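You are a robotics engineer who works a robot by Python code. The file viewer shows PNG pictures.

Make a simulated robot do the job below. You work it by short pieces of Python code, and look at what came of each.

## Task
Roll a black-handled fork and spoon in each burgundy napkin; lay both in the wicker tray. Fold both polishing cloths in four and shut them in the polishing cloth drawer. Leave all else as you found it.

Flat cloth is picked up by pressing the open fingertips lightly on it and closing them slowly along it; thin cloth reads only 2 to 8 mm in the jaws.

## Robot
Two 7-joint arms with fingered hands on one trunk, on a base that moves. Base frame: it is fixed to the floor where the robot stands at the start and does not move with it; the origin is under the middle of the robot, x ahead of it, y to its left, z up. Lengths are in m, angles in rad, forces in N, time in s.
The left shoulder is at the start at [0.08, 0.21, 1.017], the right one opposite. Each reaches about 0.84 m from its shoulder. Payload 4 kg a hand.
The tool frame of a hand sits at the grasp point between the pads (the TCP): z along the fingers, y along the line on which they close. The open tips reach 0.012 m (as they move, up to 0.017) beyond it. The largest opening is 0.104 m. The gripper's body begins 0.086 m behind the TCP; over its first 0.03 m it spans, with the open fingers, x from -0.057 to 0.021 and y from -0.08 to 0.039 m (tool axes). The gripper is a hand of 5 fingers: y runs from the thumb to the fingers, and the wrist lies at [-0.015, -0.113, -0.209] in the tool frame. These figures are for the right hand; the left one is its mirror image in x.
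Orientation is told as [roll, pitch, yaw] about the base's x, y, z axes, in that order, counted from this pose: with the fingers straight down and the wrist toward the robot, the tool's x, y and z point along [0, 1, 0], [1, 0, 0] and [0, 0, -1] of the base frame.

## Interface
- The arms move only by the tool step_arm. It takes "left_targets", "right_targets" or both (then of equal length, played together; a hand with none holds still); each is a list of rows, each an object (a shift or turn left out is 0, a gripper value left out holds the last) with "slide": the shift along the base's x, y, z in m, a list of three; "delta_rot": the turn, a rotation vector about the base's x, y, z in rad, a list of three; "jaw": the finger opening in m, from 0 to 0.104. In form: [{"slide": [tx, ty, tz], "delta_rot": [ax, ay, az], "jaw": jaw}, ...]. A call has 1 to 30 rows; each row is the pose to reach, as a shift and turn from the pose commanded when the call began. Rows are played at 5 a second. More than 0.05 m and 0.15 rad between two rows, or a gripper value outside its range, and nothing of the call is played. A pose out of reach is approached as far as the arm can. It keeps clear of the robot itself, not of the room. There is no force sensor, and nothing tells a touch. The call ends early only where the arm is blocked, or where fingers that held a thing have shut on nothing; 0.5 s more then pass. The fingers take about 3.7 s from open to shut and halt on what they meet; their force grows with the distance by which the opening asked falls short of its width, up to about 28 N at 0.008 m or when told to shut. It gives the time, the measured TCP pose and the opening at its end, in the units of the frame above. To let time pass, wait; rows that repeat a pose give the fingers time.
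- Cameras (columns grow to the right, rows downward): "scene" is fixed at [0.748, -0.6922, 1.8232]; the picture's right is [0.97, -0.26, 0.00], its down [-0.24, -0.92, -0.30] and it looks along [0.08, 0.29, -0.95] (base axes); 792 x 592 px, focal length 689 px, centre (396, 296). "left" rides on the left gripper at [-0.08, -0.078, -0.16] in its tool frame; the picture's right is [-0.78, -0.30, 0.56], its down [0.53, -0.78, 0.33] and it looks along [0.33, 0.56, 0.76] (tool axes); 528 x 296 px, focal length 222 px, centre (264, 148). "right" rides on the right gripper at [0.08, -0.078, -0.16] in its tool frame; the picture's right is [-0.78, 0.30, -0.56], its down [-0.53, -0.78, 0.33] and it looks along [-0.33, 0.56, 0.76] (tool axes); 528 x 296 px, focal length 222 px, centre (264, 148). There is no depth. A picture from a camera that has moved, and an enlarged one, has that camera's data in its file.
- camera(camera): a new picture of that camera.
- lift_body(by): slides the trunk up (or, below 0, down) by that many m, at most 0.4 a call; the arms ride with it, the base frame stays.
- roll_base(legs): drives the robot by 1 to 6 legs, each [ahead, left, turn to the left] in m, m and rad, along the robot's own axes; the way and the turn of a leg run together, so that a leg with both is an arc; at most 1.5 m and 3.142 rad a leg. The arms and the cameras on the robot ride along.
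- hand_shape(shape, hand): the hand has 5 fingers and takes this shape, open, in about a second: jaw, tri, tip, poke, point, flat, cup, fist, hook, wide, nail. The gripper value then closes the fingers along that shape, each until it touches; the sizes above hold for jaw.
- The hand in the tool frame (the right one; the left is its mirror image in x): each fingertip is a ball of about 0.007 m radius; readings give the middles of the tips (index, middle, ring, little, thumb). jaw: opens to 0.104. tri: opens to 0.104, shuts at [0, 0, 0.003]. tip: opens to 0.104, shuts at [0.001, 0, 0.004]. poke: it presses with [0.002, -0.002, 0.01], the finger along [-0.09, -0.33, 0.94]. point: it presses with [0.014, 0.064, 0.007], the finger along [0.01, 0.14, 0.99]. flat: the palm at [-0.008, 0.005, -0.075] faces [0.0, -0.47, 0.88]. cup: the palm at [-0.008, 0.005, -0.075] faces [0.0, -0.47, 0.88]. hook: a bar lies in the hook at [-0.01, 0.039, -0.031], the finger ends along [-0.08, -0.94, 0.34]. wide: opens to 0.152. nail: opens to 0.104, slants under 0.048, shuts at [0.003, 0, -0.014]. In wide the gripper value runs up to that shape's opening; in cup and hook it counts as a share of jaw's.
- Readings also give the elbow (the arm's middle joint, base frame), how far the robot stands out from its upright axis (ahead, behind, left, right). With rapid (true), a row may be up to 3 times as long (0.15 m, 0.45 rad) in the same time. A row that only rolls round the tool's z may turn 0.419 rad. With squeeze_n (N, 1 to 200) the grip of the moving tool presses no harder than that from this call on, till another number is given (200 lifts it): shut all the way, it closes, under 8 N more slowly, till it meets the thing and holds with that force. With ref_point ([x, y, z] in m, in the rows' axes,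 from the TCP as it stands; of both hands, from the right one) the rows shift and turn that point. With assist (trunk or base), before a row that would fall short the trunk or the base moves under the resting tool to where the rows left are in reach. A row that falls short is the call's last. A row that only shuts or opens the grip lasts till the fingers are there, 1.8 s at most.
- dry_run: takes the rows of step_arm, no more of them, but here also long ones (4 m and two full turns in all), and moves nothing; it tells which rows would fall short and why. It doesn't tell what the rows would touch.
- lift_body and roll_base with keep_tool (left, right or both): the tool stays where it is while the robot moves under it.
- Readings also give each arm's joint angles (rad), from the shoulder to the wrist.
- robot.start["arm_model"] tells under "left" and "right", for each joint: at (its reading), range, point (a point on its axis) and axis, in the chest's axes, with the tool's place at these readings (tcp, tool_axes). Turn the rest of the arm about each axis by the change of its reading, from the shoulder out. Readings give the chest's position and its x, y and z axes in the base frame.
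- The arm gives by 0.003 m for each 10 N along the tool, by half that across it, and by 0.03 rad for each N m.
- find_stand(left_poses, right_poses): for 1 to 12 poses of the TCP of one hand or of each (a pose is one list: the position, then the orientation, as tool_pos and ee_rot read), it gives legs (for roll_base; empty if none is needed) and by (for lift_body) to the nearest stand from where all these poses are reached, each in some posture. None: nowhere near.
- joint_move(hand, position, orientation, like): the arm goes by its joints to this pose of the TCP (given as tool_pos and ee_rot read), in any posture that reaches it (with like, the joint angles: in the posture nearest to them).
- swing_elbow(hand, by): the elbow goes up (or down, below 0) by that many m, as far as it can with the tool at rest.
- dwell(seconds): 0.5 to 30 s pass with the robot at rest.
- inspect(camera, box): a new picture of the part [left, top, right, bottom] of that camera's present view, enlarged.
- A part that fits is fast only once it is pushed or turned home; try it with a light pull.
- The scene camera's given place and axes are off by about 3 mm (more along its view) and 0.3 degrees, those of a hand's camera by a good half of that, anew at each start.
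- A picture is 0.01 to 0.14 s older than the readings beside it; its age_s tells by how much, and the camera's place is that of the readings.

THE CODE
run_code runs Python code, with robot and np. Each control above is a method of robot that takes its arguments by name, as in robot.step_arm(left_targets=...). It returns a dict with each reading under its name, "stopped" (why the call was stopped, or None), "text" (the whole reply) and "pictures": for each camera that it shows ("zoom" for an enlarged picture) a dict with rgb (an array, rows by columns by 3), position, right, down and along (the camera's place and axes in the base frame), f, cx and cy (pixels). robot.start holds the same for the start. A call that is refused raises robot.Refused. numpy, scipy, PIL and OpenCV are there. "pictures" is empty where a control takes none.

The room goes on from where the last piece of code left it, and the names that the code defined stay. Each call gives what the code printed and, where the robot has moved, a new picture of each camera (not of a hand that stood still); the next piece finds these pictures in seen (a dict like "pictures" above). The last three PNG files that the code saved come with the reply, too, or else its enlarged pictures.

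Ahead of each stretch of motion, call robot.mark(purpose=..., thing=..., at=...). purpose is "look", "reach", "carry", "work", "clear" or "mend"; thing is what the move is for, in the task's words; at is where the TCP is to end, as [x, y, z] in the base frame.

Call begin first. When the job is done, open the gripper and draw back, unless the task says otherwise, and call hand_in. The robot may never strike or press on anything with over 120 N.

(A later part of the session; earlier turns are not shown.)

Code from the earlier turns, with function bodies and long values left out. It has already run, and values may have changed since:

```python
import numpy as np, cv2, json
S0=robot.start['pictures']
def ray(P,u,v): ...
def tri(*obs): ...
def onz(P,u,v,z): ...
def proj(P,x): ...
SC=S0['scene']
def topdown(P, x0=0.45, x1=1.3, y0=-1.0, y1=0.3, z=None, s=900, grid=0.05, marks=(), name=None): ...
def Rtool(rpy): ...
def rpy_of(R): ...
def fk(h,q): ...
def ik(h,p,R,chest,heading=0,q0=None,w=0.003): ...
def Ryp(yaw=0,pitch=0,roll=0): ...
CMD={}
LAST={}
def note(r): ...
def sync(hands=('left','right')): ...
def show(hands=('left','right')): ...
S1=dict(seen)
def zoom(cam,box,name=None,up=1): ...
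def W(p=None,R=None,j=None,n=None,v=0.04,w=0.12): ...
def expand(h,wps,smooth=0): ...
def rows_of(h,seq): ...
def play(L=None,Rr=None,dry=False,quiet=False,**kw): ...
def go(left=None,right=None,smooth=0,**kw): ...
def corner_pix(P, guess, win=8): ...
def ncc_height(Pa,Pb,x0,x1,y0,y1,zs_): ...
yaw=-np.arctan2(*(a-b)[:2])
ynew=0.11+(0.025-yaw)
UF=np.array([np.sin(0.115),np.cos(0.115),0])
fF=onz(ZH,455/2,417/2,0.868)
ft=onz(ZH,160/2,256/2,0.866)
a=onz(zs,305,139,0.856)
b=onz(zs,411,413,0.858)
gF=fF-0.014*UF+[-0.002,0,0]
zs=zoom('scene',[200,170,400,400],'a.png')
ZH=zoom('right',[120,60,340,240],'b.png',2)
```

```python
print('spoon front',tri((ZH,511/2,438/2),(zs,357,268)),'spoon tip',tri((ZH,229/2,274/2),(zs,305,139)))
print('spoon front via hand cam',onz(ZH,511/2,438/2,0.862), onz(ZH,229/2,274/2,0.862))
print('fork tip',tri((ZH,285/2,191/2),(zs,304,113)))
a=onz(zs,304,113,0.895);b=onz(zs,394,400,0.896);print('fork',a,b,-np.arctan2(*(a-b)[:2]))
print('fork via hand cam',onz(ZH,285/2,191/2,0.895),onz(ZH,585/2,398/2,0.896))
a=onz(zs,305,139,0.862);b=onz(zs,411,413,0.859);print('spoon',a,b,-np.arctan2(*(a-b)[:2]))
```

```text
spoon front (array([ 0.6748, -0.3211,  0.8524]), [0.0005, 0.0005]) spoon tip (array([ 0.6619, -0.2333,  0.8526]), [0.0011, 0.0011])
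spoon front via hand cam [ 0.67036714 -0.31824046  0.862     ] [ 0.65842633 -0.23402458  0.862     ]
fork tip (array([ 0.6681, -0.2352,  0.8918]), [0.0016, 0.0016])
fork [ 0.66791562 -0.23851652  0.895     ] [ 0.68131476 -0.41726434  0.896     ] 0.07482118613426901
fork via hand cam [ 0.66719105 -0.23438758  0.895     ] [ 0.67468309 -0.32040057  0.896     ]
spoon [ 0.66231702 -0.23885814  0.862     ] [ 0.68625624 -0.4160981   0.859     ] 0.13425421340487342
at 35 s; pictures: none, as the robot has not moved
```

```python
def redness(im):
    f=im.astype(np.float32)+8
    return (np.clip((f[...,1]-f[...,2])/f[...,0],-0.05,0.4)).astype(np.float32)
def shift_between(Pa,Pb,c,z=0.8495,h=0.025,s=2000):
    A=redness(topdown(Pa,c[0]-h,c[0]+h,c[1]-h,c[1]+h,z,s=s,grid=0));B=redness(topdown(Pb,c[0]-h-0.01,c[0]+h+0.01,c[1]-h-0.01,c[1]+h+0.01,z,s=s,grid=0))
    A=cv2.GaussianBlur(A,(0,0),2);B=cv2.GaussianBlur(B,(0,0),2)
    m=cv2.matchTemplate(B,A,cv2.TM_CCOEFF_NORMED);_,mx,_,loc=cv2.minMaxLoc(m)
    return np.array([-(loc[1]-20)/s,-(loc[0]-20)/s]),mx   # where b sees it minus where a sees it
scn=robot.camera(camera='scene')['pictures']['scene']
cs=dict(n2nl=(0.588,-0.176),n2nr=(0.598,-0.476),n2fl=(0.889,-0.172),n2fr=(0.9,-0.471),n1nr=(0.585,-0.146),n1fr=(0.885,-0.143),n1nl=(0.573,0.15))
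for nm,Ps,Ph in (('S0r',SC,S0['right']),('S0l',SC,S0['left']),('S1r',SC,S1['right']),('S1l',SC,S1['left']),('nowR',scn,seen['right']),('nowL',scn,robot.camera(camera='left')['pictures']['left'])):
    for k,c in cs.items():
        uv=proj(Ph,(*c,0.85))
        if 10<uv[0]<518 and 10<uv[1]<286:
            d,mx=shift_between(Ps,Ph,c,h=0.02)
            if mx>0.85: print(nm,k,(d*1000).round(1),round(mx,3))
```

```text
S0r n2nr [1.5 2. ] 0.991
S0r n2fr [4. 1.] 0.958
S0l n2nl [-1.   4.5] 0.995
S0l n1nr [2.  4.5] 0.979
S1r n2fr [2.  2.5] 0.995
S1l n2fr [0.  3.5] 0.996
nowR n2fl [4.  2.5] 0.989
nowL n2fl [-1.  5.] 0.997
nowL n1fr [-1.  6.] 0.997
at 35 s; pictures: none, as the robot has not moved
```

```python
SCOFF=np.array([0.0013,0.0033,0])
def fixs(P):
    P=dict(P);P['position']=np.array(P['position'])+SCOFF;return P
_zoom=zoom
def zoom(cam,box,name=None,up=1):
    z=_zoom(cam,box,name,up)
    return fixs(z) if cam=='scene' else z
def scene(): return fixs(robot.camera(camera='scene')['pictures']['scene'])
def cam(h): return robot.camera(camera=h)['pictures'][h]
go(right=[W((0.675,-0.335,0.878),Ryp(0.215,-0.04),n=2),W((0.675,-0.335,0.8705),None,n=2)])
ZH=zoom('right',[120,60,340,240],'c.png',2)
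robot.mark(purpose='clear',thing='black-handled fork',at=[0.66,-0.36,0.93])
go(right=[W(j=0.03,n=1),W(n=1),W((0.675,-0.335,0.90),n=2),W((0.67,-0.40,0.94),Ryp(0.03),0.05,n=3)])
zs=zoom('scene',[200,170,400,400],'a.png')
ZH=zoom('right',[40,40,340,240],'b.png',2)
```

```text
t 37.1 stopped None
right [ 0.6745 -0.3341  0.8704] [-0.002 -0.038  0.215] gap 0.0122 err mm [-0.5  0.9 -0.1] elbow [0.517, -0.665, 1.009]
t 39.9 stopped None
right [ 0.6696 -0.4003  0.9399] [0.    0.004 0.03 ] gap 0.0479 err mm [-0.4 -0.3 -0.1] elbow [0.506, -0.683, 1.014]
at 40 s; pictures: scene, right, c.png, a.png, b.png
```

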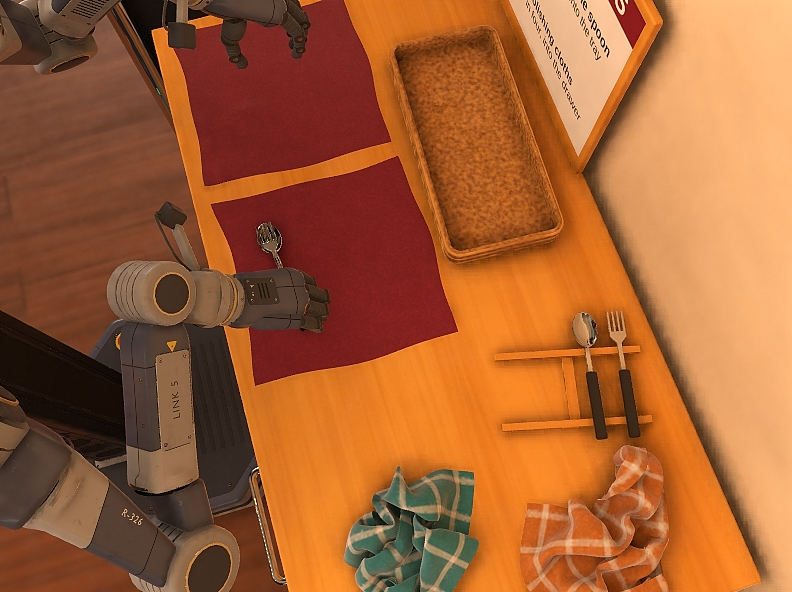

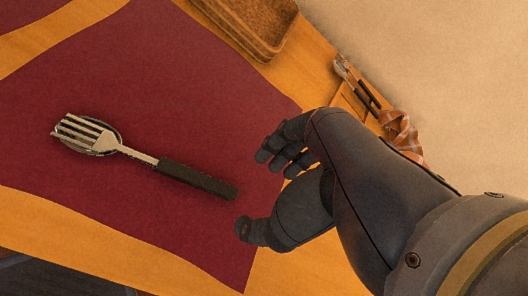

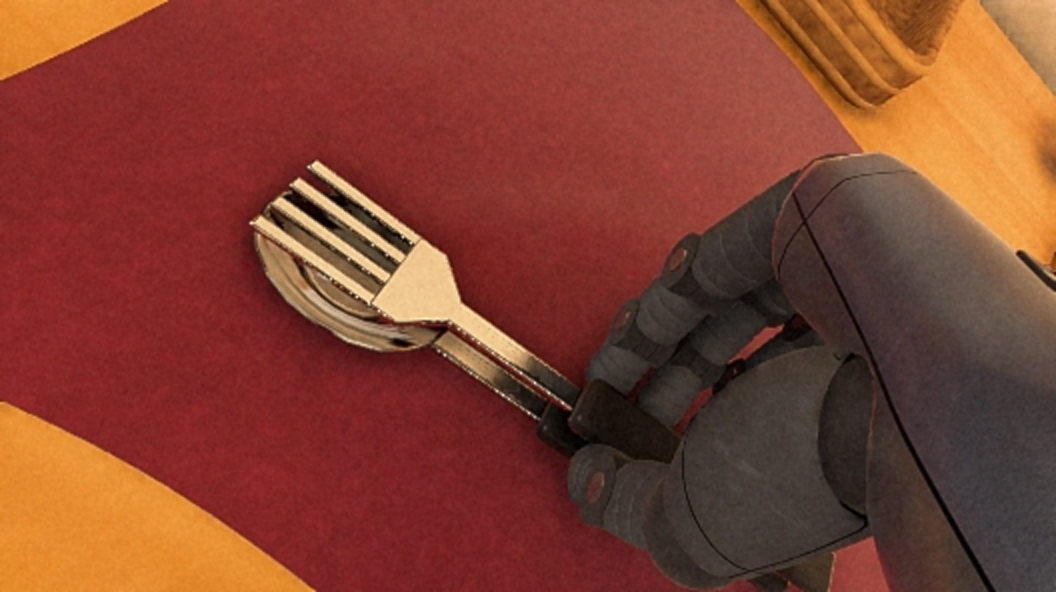

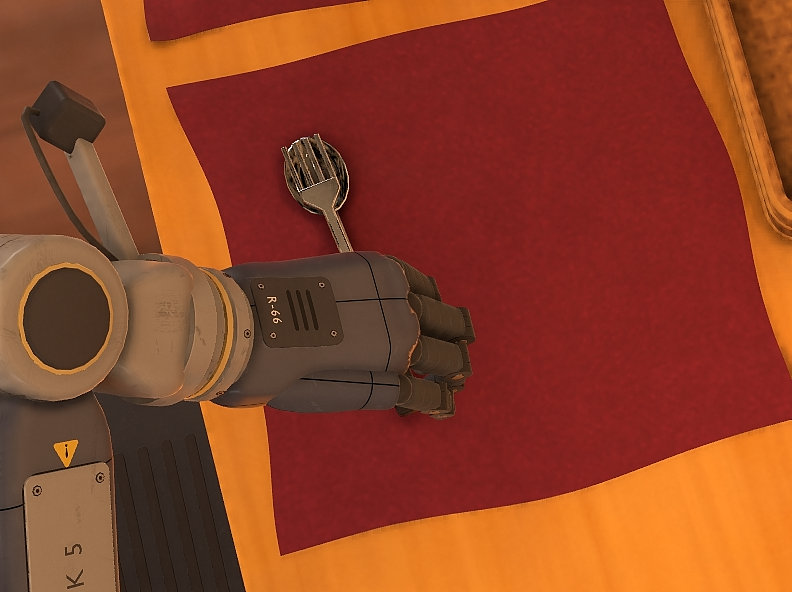

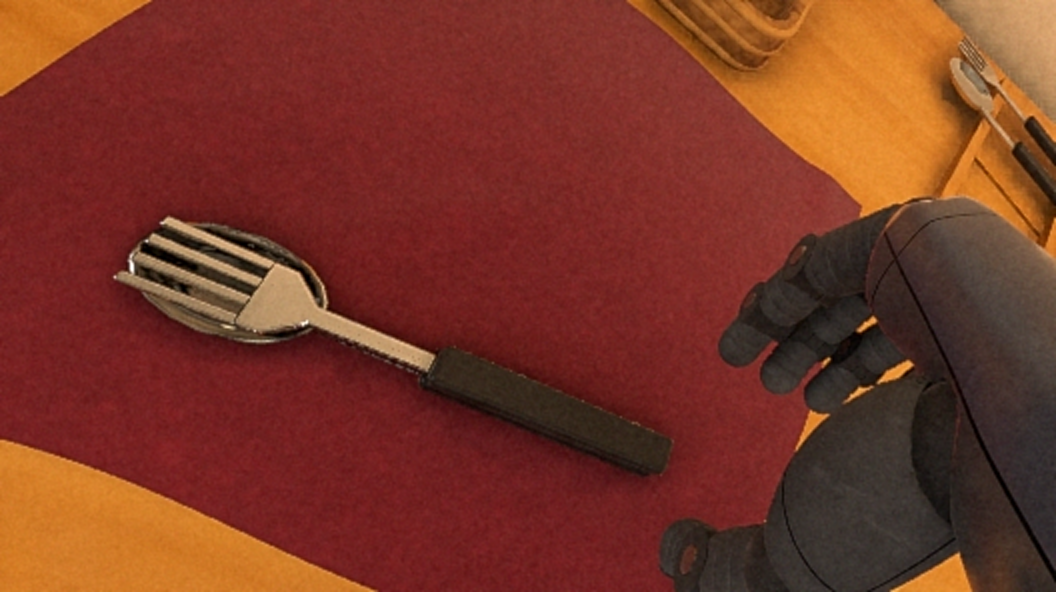

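```python
ZH2=zoom('right',[150,145,245,210],'a.png',2)
print(ZH2['f'])
ZL=zoom('left',[380,0,528,200],'b.png',2)
print(tri((ZH,443/2,348/2),(ZH2,0,0)))
topdown(cam('right'),0.55,0.8,-0.52,-0.15,z=0.8495,s=2500,grid=0.01,name='c.png');
```

```text
1012.2
(array([ 0.5907, -0.3221,  1.1016]), [0.0, 0.0])
at 40 s; pictures: a.png, b.png, c.png
```

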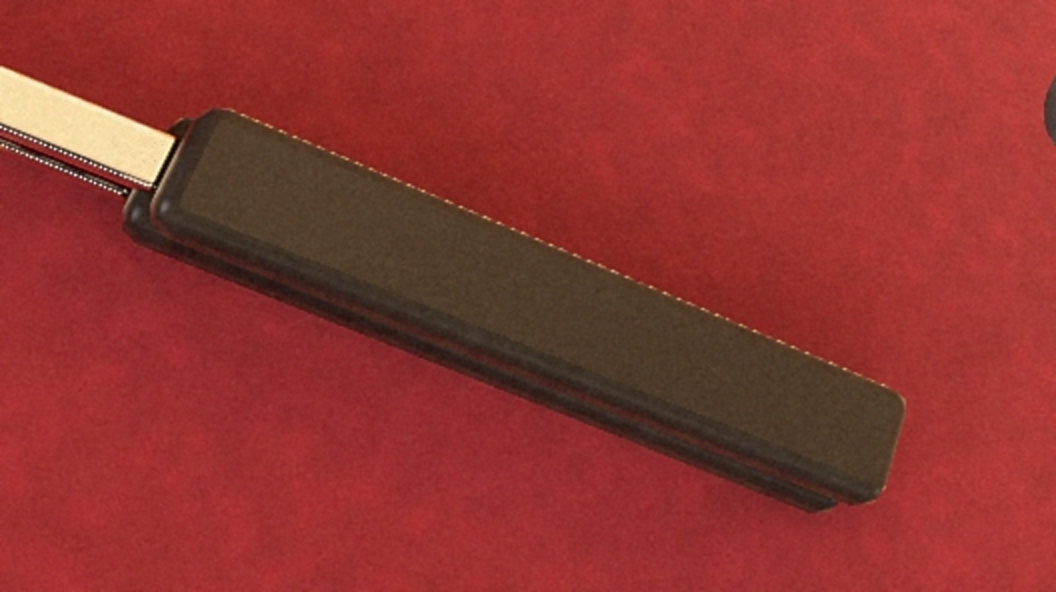

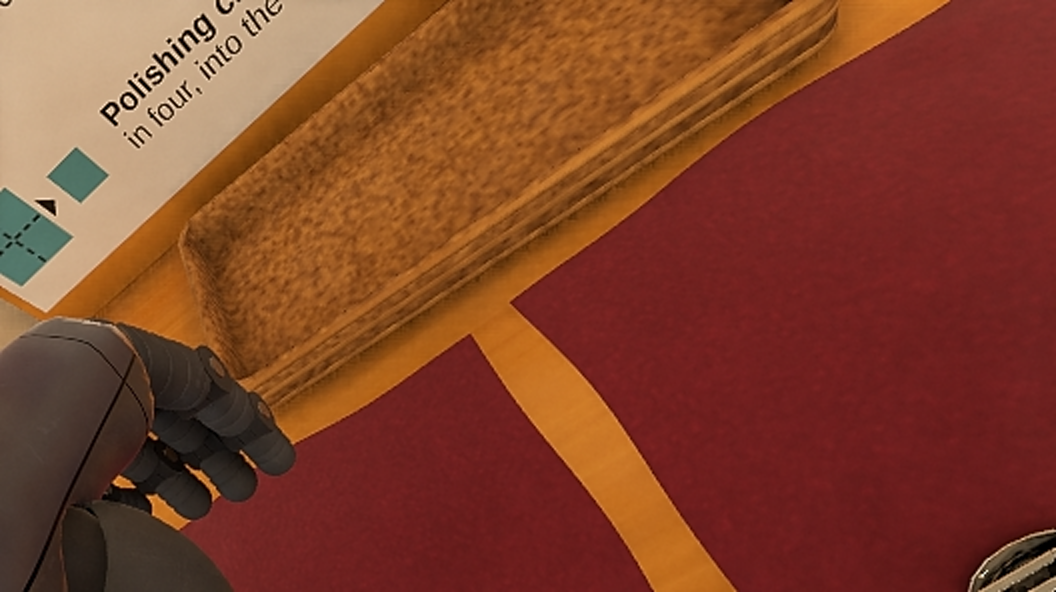

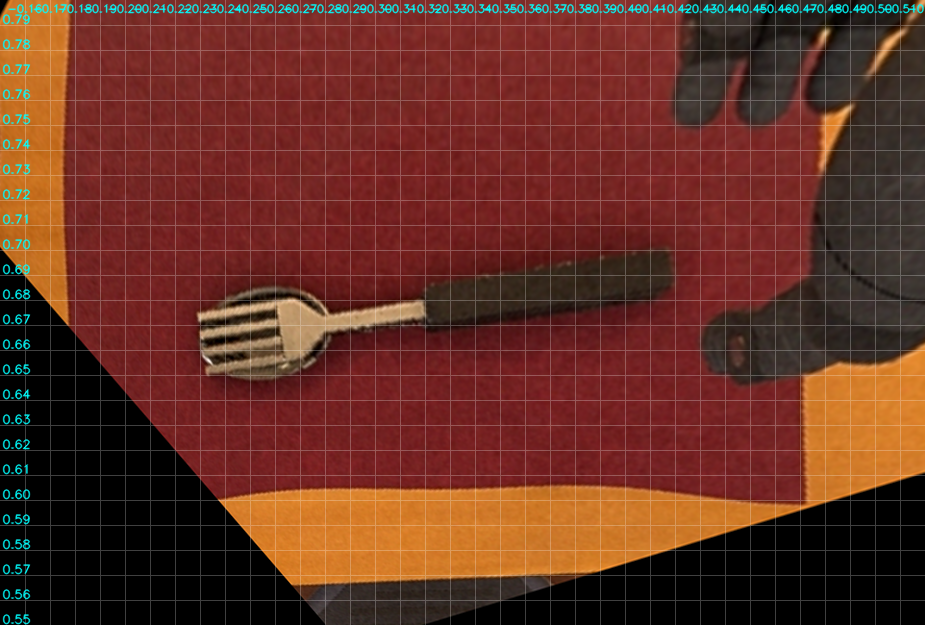

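```python
YW=0.03
robot.mark(purpose='reach',thing='burgundy napkin',at=[0.622,-0.44,0.857])
note(robot.roll_base(legs=[[-0.12,0,0]]));sync();print(LAST['robot x, y, heading'])
eL=np.array([0.5965,-0.205,0]);eR=np.array([0.603,-0.44,0])
pL=eL+[0.018,0,0.875];pR=eR+[0.018,0,0.875]
Lw=[W(pL+[0,0.01,0.04],Ryp(YW,-0.1),0.04,n=5),W(pL,n=2)];Rw=[W(pR+[-0.005,0,0.04],Ryp(YW,-0.1),0.04,n=5),W(pR,n=2)]
go(Lw,Rw,dry=True)
go(Lw,Rw,smooth=1)
print(LAST['left_fingertips'],LAST['right_fingertips'],LAST['left_joint angles'],LAST['right_joint angles'],sep='\n')
a=zoom('left',[200,100,400,290],'a.png',2);b=zoom('right',[128,100,328,290],'b.png',2)
```

```text
[0.1918, -0.3373, 0.031]
every row is in reach
left fingertips at the last pose, as now bent (base frame): [[0.652, -0.21, 0.875], [0.651, -0.193, 0.875], [0.652, -0.177, 0.879], [0.652, -0.162, 0.892], [0.578, -0.207, 0.868]]
right fingertips at the last pose, as now bent (base frame): [[0.653, -0.433, 0.874], [0.654, -0.45, 0.874], [0.654, -0.466, 0.877], [0.656, -0.482, 0.89], [0.589, -0.441, 0.868]]
t 43.7 stopped None
left [ 0.6145 -0.2063  0.8749] [ 0.    -0.103  0.031] gap 0.0394 err mm [ 0.  -1.3 -0.1] elbow [0.253, -0.019, 0.977]
right [ 0.6212 -0.441   0.8749] [ 0.002 -0.098  0.03 ] gap 0.0405 err mm [ 0.2 -1.  -0.1] elbow [0.356, -0.727, 1.031]
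[[-0.0062, 0.0274, 0.0033], [0.0113, 0.0262, 0.0035], [0.0268, 0.028, 0.0005], [0.0425, 0.0296, -0.0126], [0.0002, -0.0278, 0.0028]]
[[0.0059, 0.0274, 0.0039], [-0.0106, 0.0266, 0.0043], [-0.0266, 0.0284, 0.001], [-0.0432, 0.0301, -0.0112], [-0.0006, -0.0285, 0.0024]]
[1.492, 0.328, -2.063, 2.0, -0.169, -1.236, 0.693]
[1.101, 0.688, -1.984, 1.995, -0.033, -1.292, 1.115]
at 44 s; pictures: scene, right, left, a.png, b.png
```

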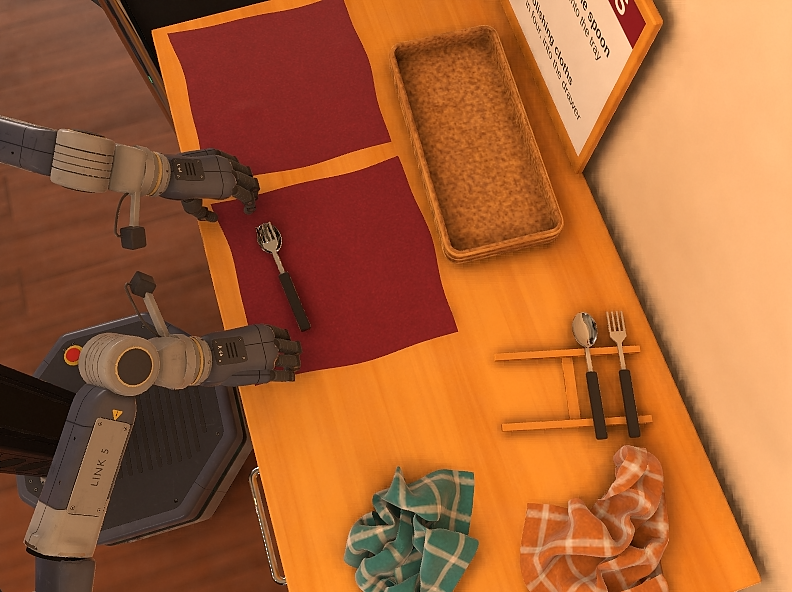

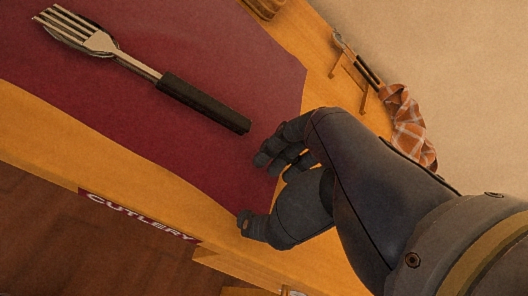

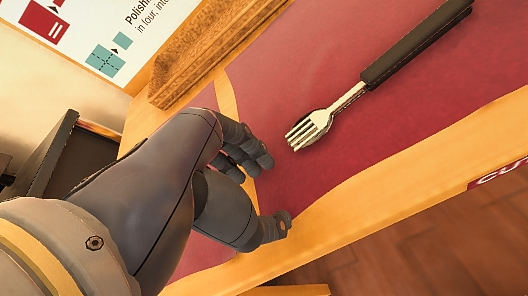

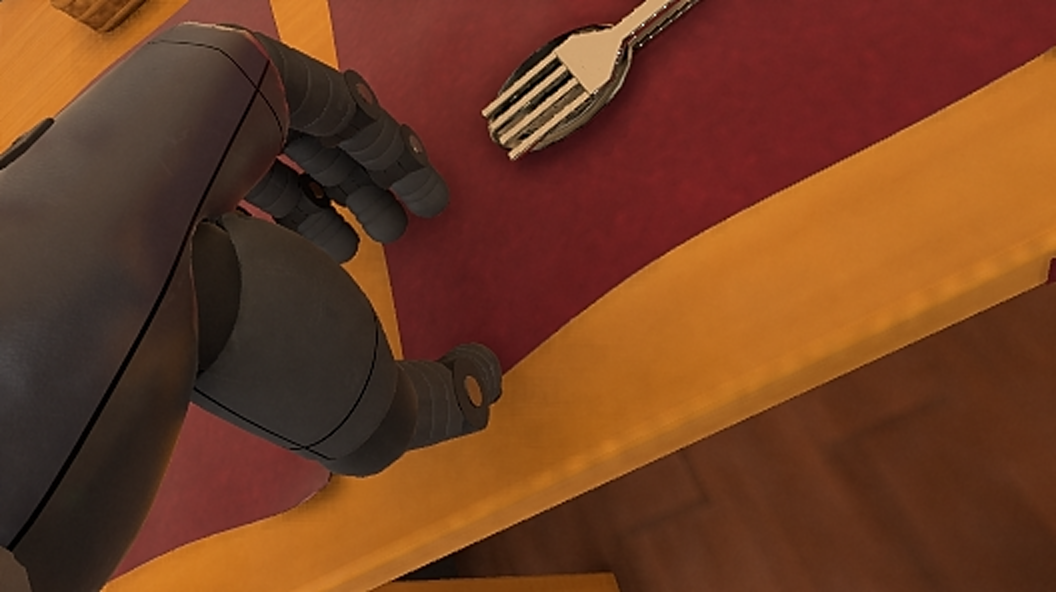

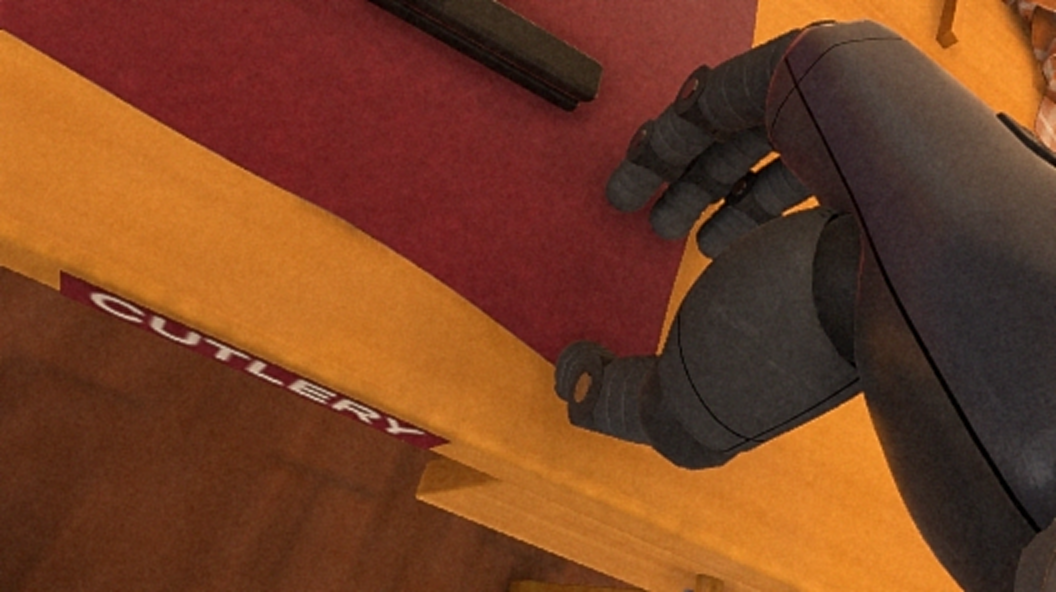

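```python
pL=eL+[0.019,-0.002,0.8575];pR=eR+[0.019,0.002,0.8575]
go([W(pL+[0,0,0.004],Ryp(YW,-0.04),n=2),W(pL,n=2)],[W(pR+[0,0,0.004],Ryp(YW,-0.04),n=2),W(pR,n=2)])
def tips(h):
    return (np.array(LAST[h+'_fingertips'])@Rtool(LAST[h+'_ee_rot']).T+np.array(LAST[h+'_tool_pos'])).round(4)
print(tips('left'),tips('right'),sep='\n')
a=zoom('left',[200,100,400,290],'a.png',2);b=zoom('right',[128,100,328,290],'b.png',2)
```

```text
t 44.9 stopped None
left [ 0.6143 -0.2076  0.8627] [-0.002 -0.037  0.03 ] gap 0.0391 err mm [-1.2 -0.6  5.2] elbow [0.254, -0.042, 0.969]
right [ 0.6213 -0.4381  0.8633] [ 0.005 -0.04   0.03 ] gap 0.0407 err mm [-0.7 -0.1  5.8] elbow [0.362, -0.721, 1.028]
[[ 0.642  -0.213   0.8604]
 [ 0.6403 -0.1955  0.8601]
 [ 0.6415 -0.18    0.8632]
 [ 0.6421 -0.1642  0.8763]
 [ 0.5885 -0.2086  0.8591]]
[[ 0.6486 -0.4314  0.8605]
 [ 0.6484 -0.4479  0.86  ]
 [ 0.6505 -0.4638  0.8633]
 [ 0.6522 -0.4804  0.8755]
 [ 0.5945 -0.4402  0.8591]]
at 45 s; pictures: scene, right, left, a.png, b.png
```

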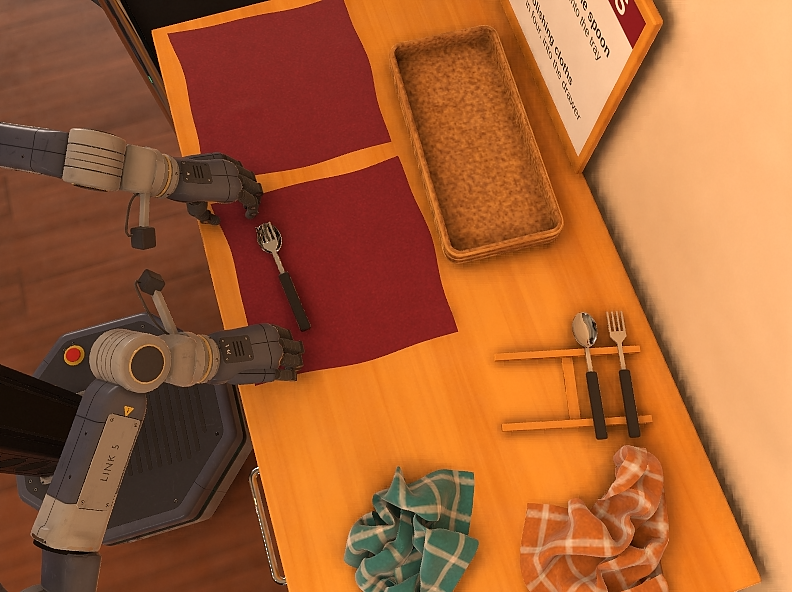

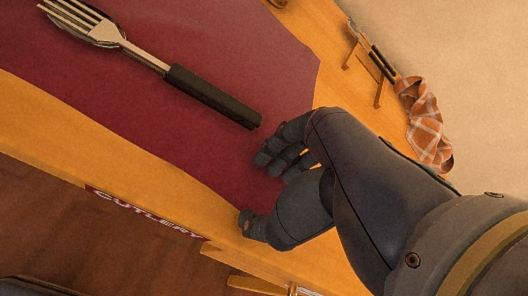

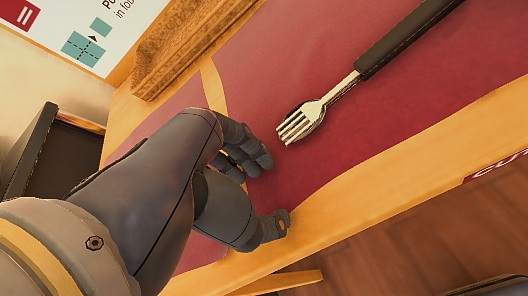

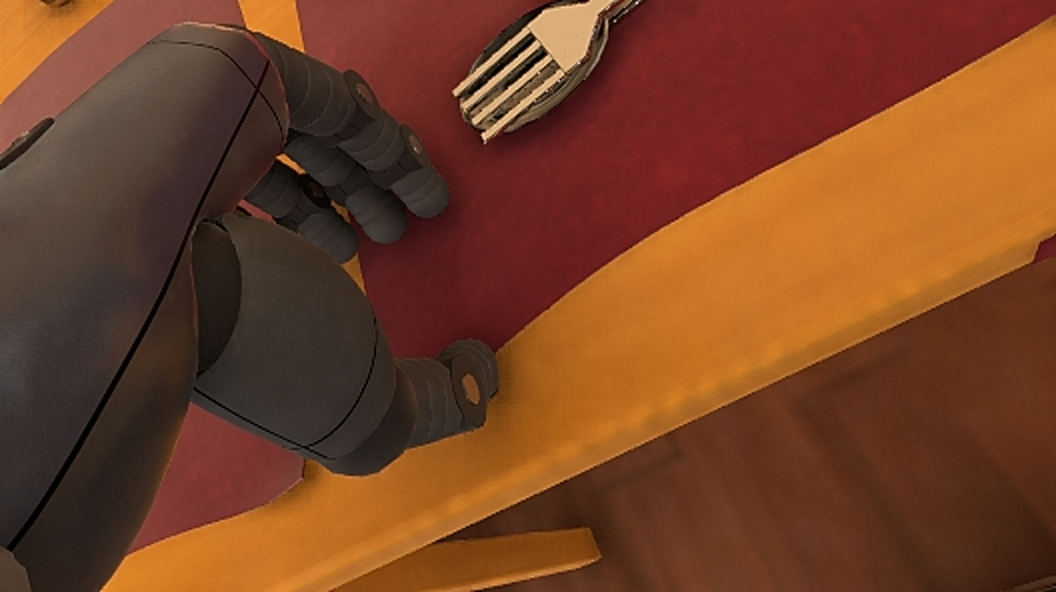

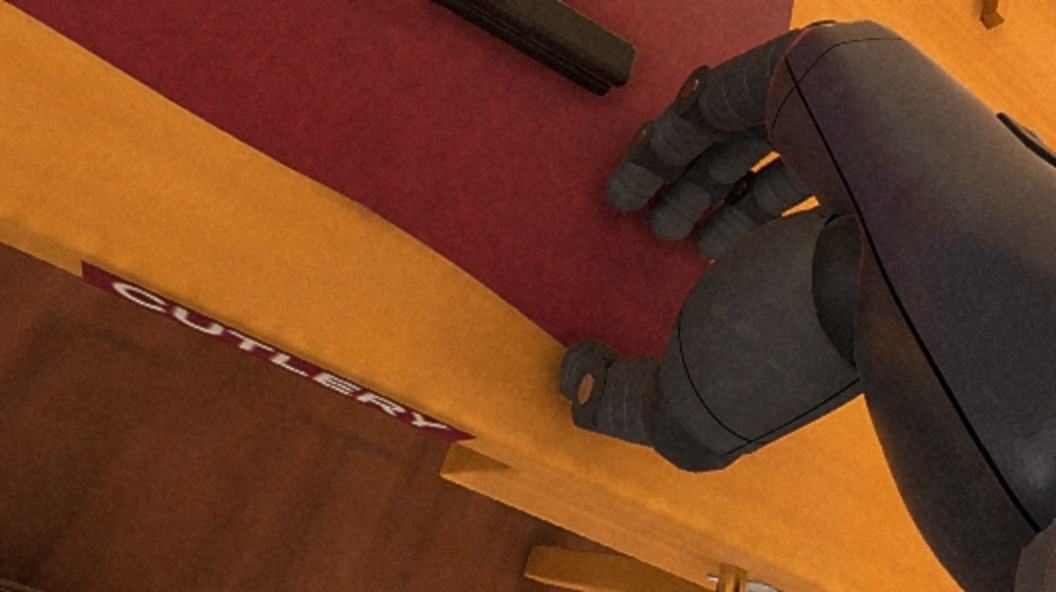

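```python
robot.mark(purpose='work',thing='burgundy napkin',at=[0.634,-0.438,0.861])
pL[2]=pR[2]=0.861
Rq=Ryp(YW,-0.02)
go([W(pL,Rq,n=1),W(pL+[0.012,0,0],None,0.0,n=9),W(n=2)],[W(pR,Rq,n=1),W(pR+[0.012,0,0],None,0.0,n=9),W(n=2)],squeeze_n=15)
print(tips('left'),tips('right'),sep='\n')
a=zoom('left',[200,100,400,290],'a.png',2);b=zoom('right',[128,100,328,290],'b.png',2)
```

```text
t 47.8 stopped None
left [ 0.6275 -0.2076  0.862 ] [ 0.    -0.019  0.031] gap 0.0072 err mm [-0.  -0.6  1. ] elbow [0.253, -0.08, 0.96]
right [ 0.6336 -0.4382  0.8624] [ 0.004 -0.021  0.033] gap 0.0059 err mm [-0.4 -0.2  1.4] elbow [0.372, -0.719, 1.03]
[[ 0.6387 -0.2127  0.8577]
 [ 0.6343 -0.1961  0.8595]
 [ 0.6324 -0.18    0.8621]
 [ 0.6336 -0.1645  0.8755]
 [ 0.6252 -0.2084  0.8615]]
[[ 0.643  -0.4313  0.8585]
 [ 0.6405 -0.4491  0.8605]
 [ 0.6406 -0.465   0.8621]
 [ 0.642  -0.4809  0.8748]
 [ 0.6315 -0.4378  0.8622]]
at 48 s; pictures: scene, right, left, a.png, b.png
```

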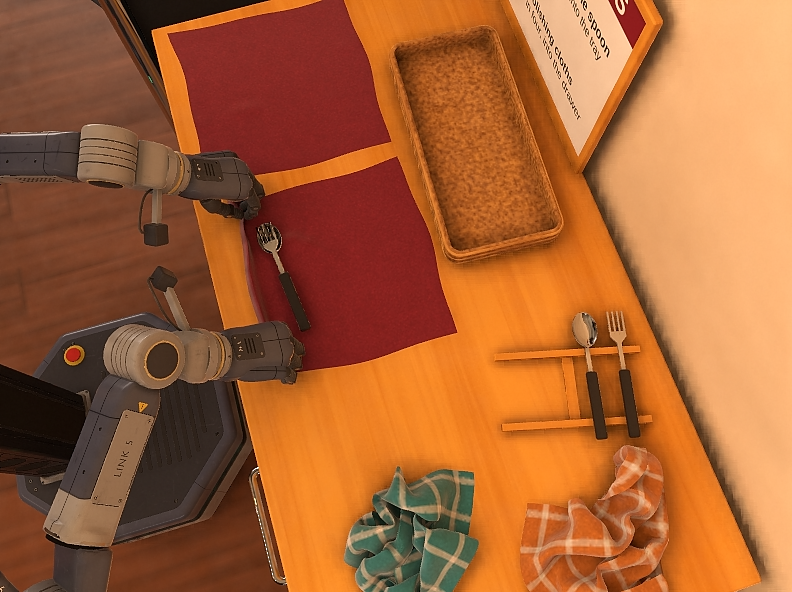

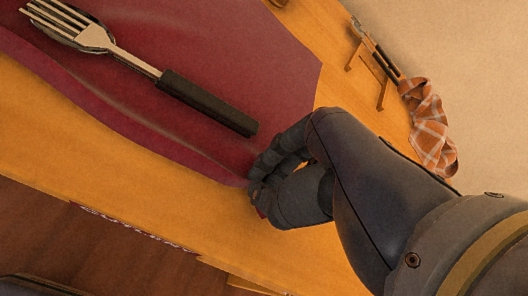

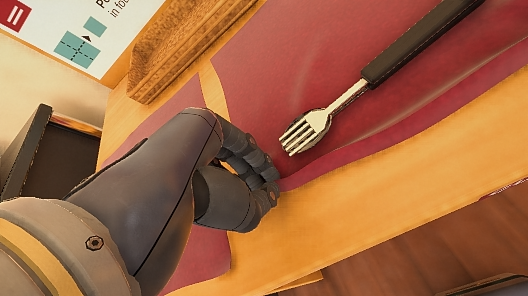

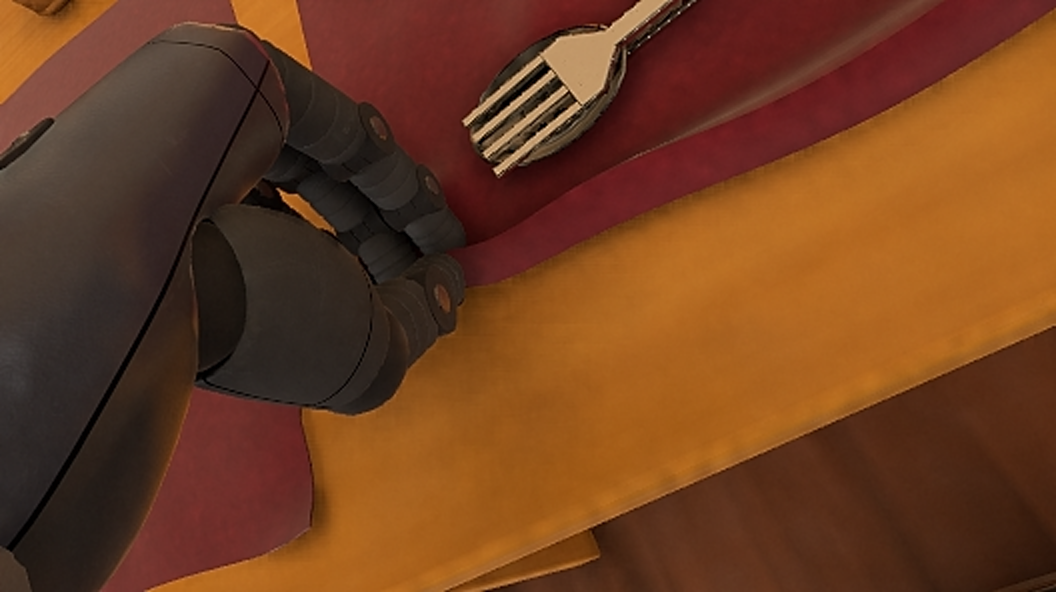

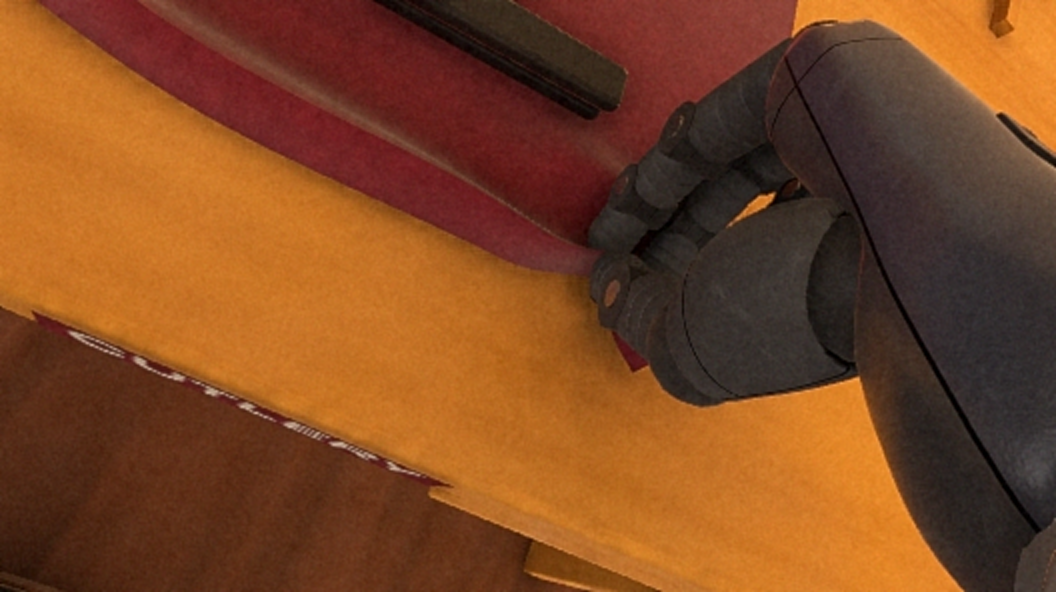

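```python
robot.mark(purpose='work',thing='burgundy napkin',at=[0.68,-0.44,0.895])
cL=CMD['left']['p'].copy();cR=CMD['right']['p'].copy()
go([W(cL+[0.003,0.001,0.015],Ryp(YW,0.05),n=2),W(cL+[0.018,0.002,0.032],Ryp(YW,0.2),n=2),W(cL+[0.04,0.003,0.036],Ryp(YW,0.35),n=2)],
   [W(cR+[0.003,-0.001,0.015],Ryp(YW,0.05),n=2),W(cR+[0.018,-0.002,0.032],Ryp(YW,0.2),n=2),W(cR+[0.04,-0.003,0.036],Ryp(YW,0.35),n=2)])
def look3(sbox=[190,170,410,400]):
    global zs,za,zb
    za=zoom('left',[230,20,528,260],'a.png',2);zb=zoom('right',[0,20,298,260],'b.png',2);zs=zoom('scene',sbox,'c.png')
look3()
```

```text
t 49.9 stopped None
left [ 0.6677 -0.2055  0.897 ] [0.004 0.353 0.031] gap 0.0047 err mm [ 0.2 -1.5  0. ] elbow [0.412, -0.02, 1.017]
right [ 0.6741 -0.4413  0.8965] [0.002 0.347 0.031] gap 0.0058 err mm [ 0.1 -0.3 -0.5] elbow [0.459, -0.693, 1.067]
at 50 s; pictures: scene, right, left, a.png, b.png, c.png
```

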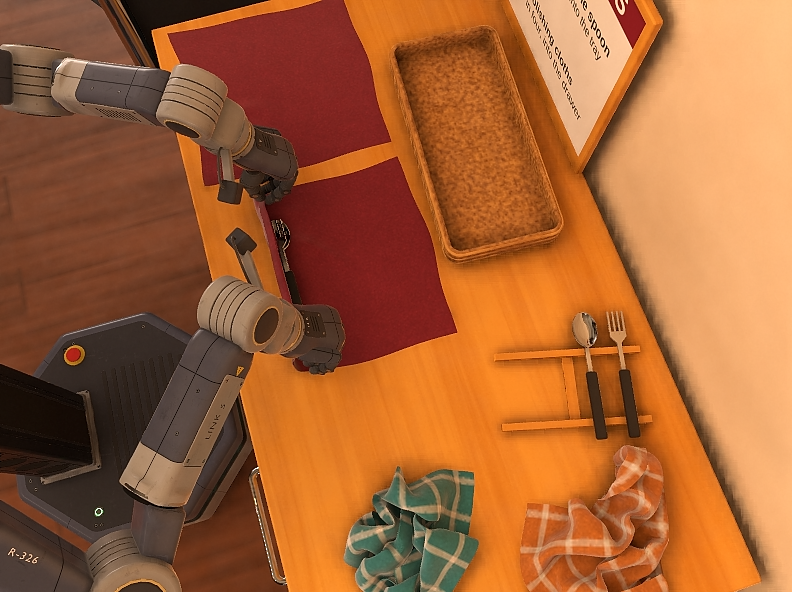

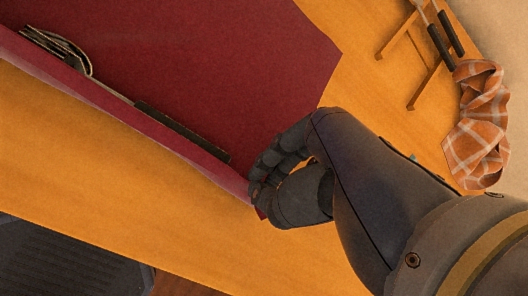

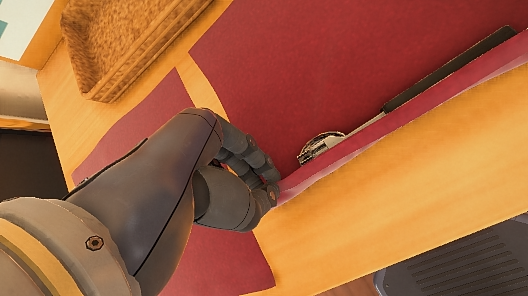

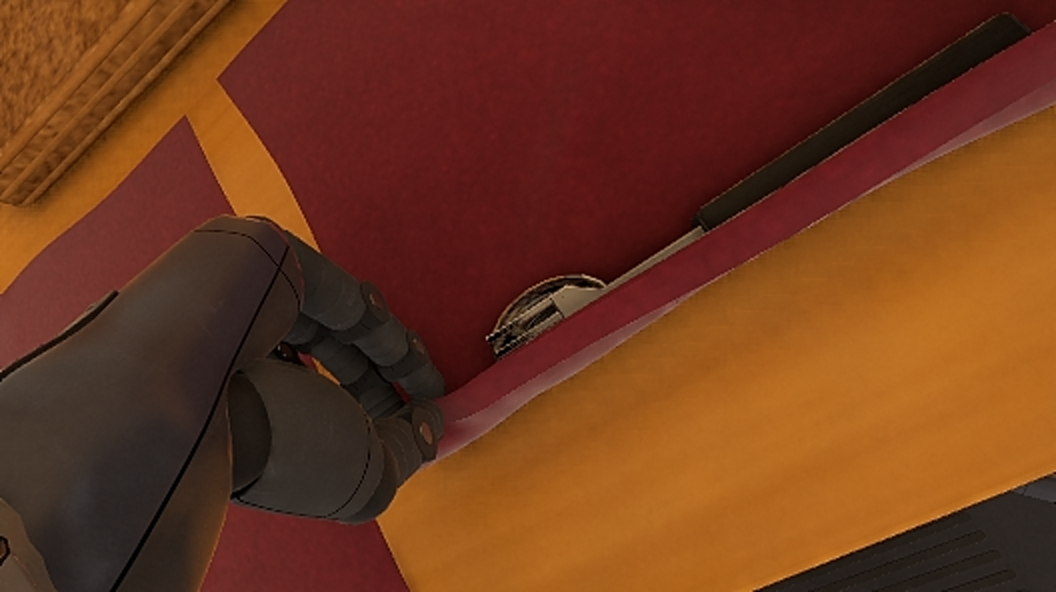

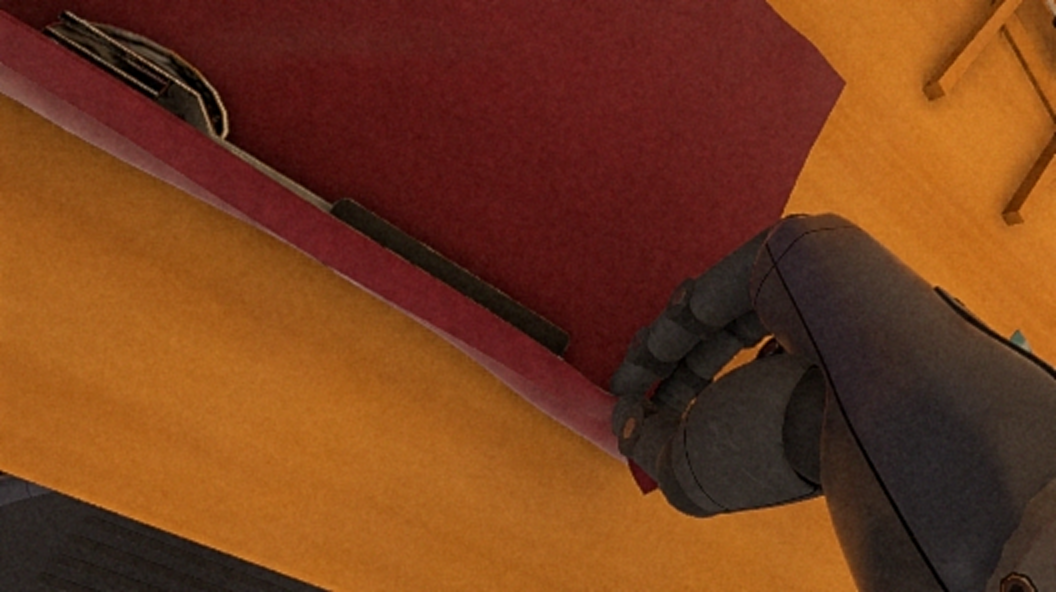

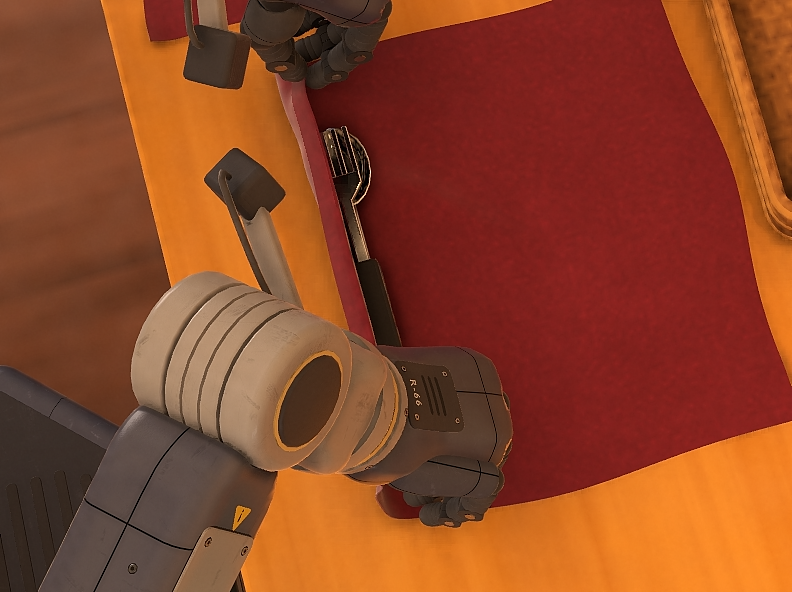

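```python
robot.mark(purpose='work',thing='burgundy napkin',at=[0.716,-0.44,0.868])
go([W((0.692,-0.204,0.889),Ryp(YW,0.5),n=2),W((0.706,-0.204,0.877),Ryp(YW,0.6),n=2),W((0.711,-0.204,0.868),Ryp(YW,0.6),n=2)],
   [W((0.698,-0.441,0.889),Ryp(YW,0.5),n=2),W((0.712,-0.441,0.877),Ryp(YW,0.6),n=2),W((0.717,-0.441,0.868),Ryp(YW,0.6),n=2)])
print(tips('left'),tips('right'),sep='\n')
look3()
```

```text
t 51.7 stopped None
left [ 0.7115 -0.205   0.8676] [0.002 0.599 0.03 ] gap 0.0047 err mm [ 0.5 -1.  -0.4] elbow [0.474, -0.044, 1.056]
right [ 0.7177 -0.4409  0.8679] [0.003 0.6   0.03 ] gap 0.0056 err mm [ 0.7  0.1 -0.1] elbow [0.509, -0.649, 1.096]
[[ 0.7176 -0.2105  0.8588]
 [ 0.7156 -0.1942  0.8618]
 [ 0.7143 -0.1772  0.8658]
 [ 0.7232 -0.1627  0.8749]
 [ 0.7093 -0.2058  0.8685]]
[[ 0.723  -0.4341  0.8592]
 [ 0.7233 -0.4526  0.8623]
 [ 0.7231 -0.4684  0.8653]
 [ 0.7299 -0.4833  0.874 ]
 [ 0.7163 -0.4394  0.8685]]
at 52 s; pictures: scene, right, left, a.png, b.png, c.png
```

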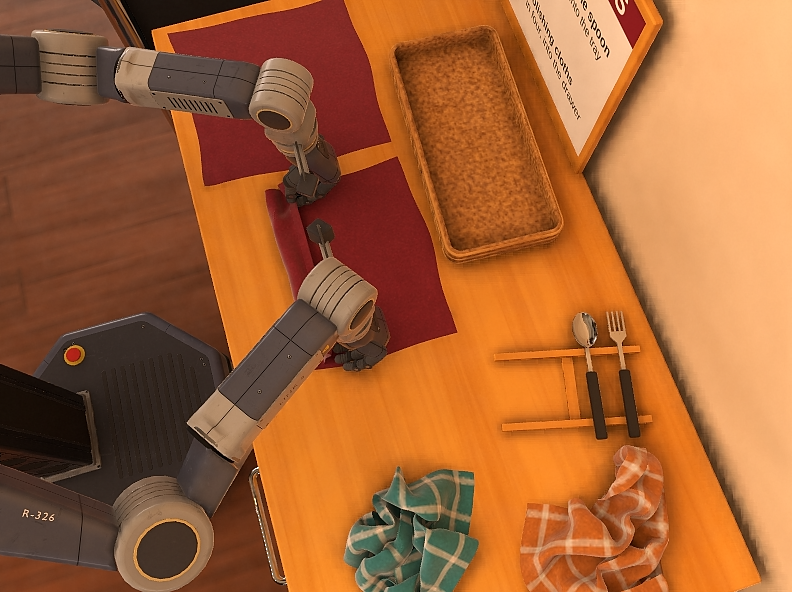

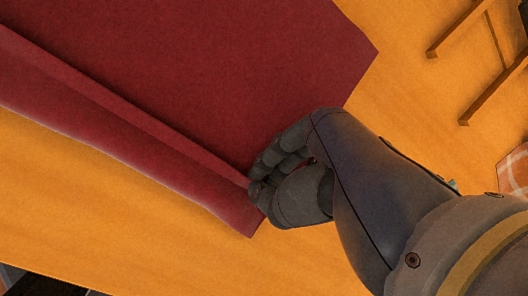

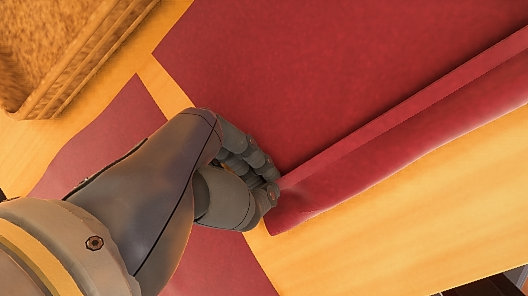

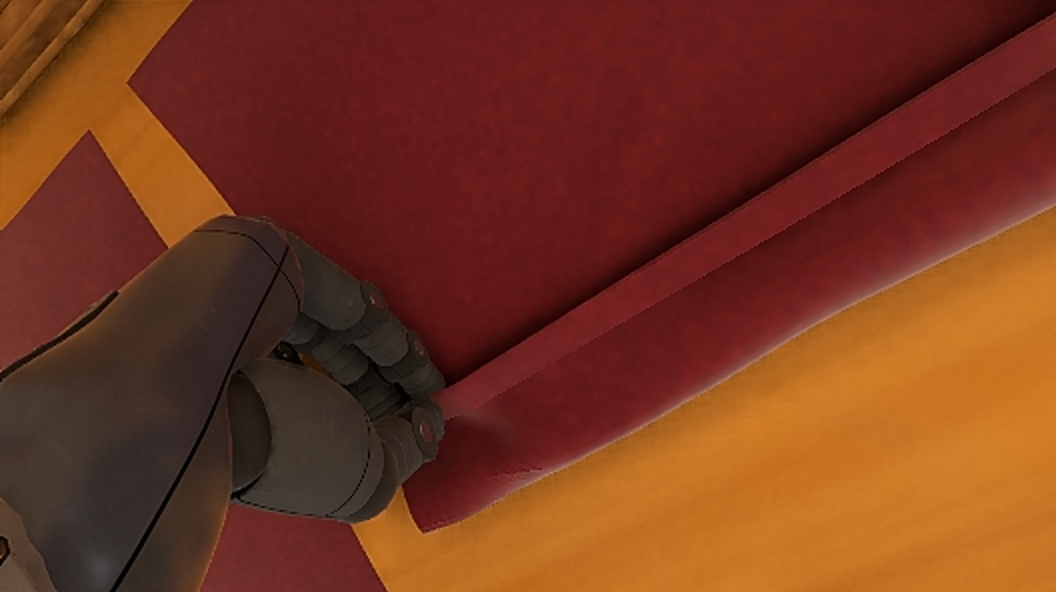

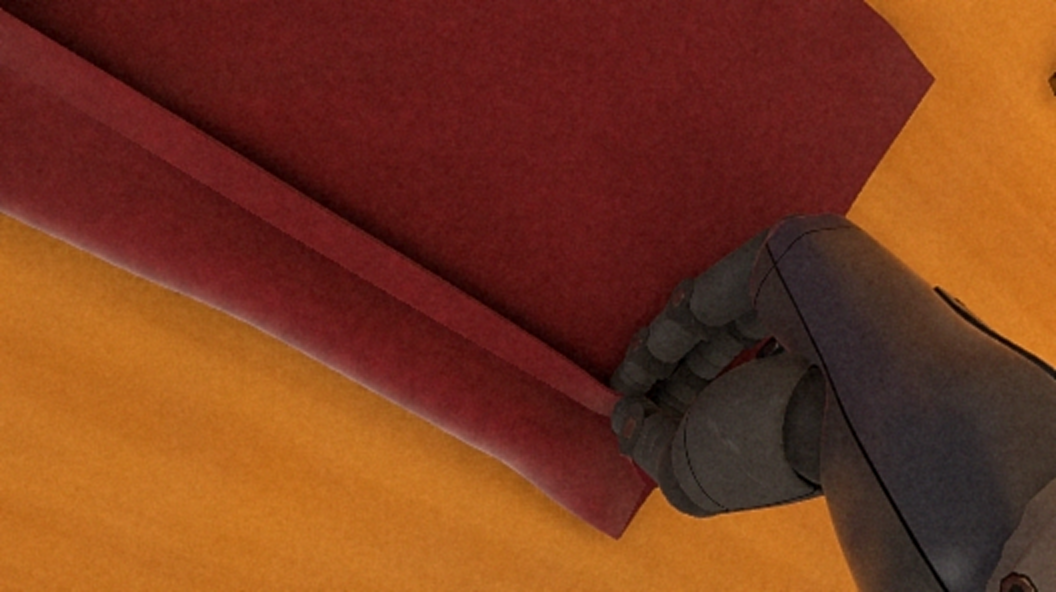

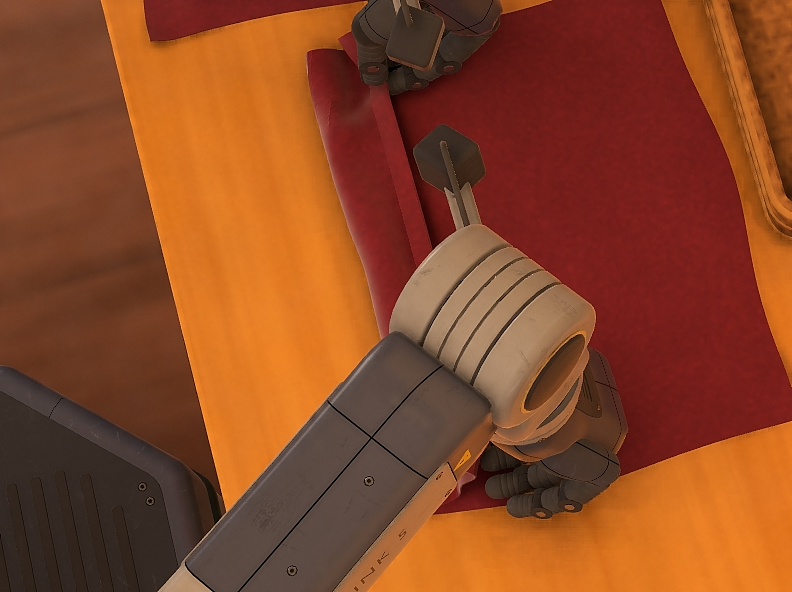

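```python
robot.mark(purpose='reach',thing='burgundy napkin with fork and spoon',at=[0.70,-0.38,0.90])
go(right=[W((0.719,-0.441,0.874),Ryp(YW,0.5),0.018,n=3),W((0.738,-0.441,0.877),Ryp(YW,0.4),0.022,n=2),W((0.735,-0.43,0.905),Ryp(YW,0.15),0.04,n=2),W((0.705,-0.39,0.905),Ryp(YW,-0.15),0.06,n=3)])
look3()
```

```text
t 54.2 stopped None
right [ 0.7052 -0.3905  0.9048] [ 0.    -0.152  0.026] gap 0.0589 err mm [ 0.2 -0.5 -0.2] elbow [0.439, -0.68, 1.041]
at 54 s; pictures: scene, right, a.png, b.png, c.png
```

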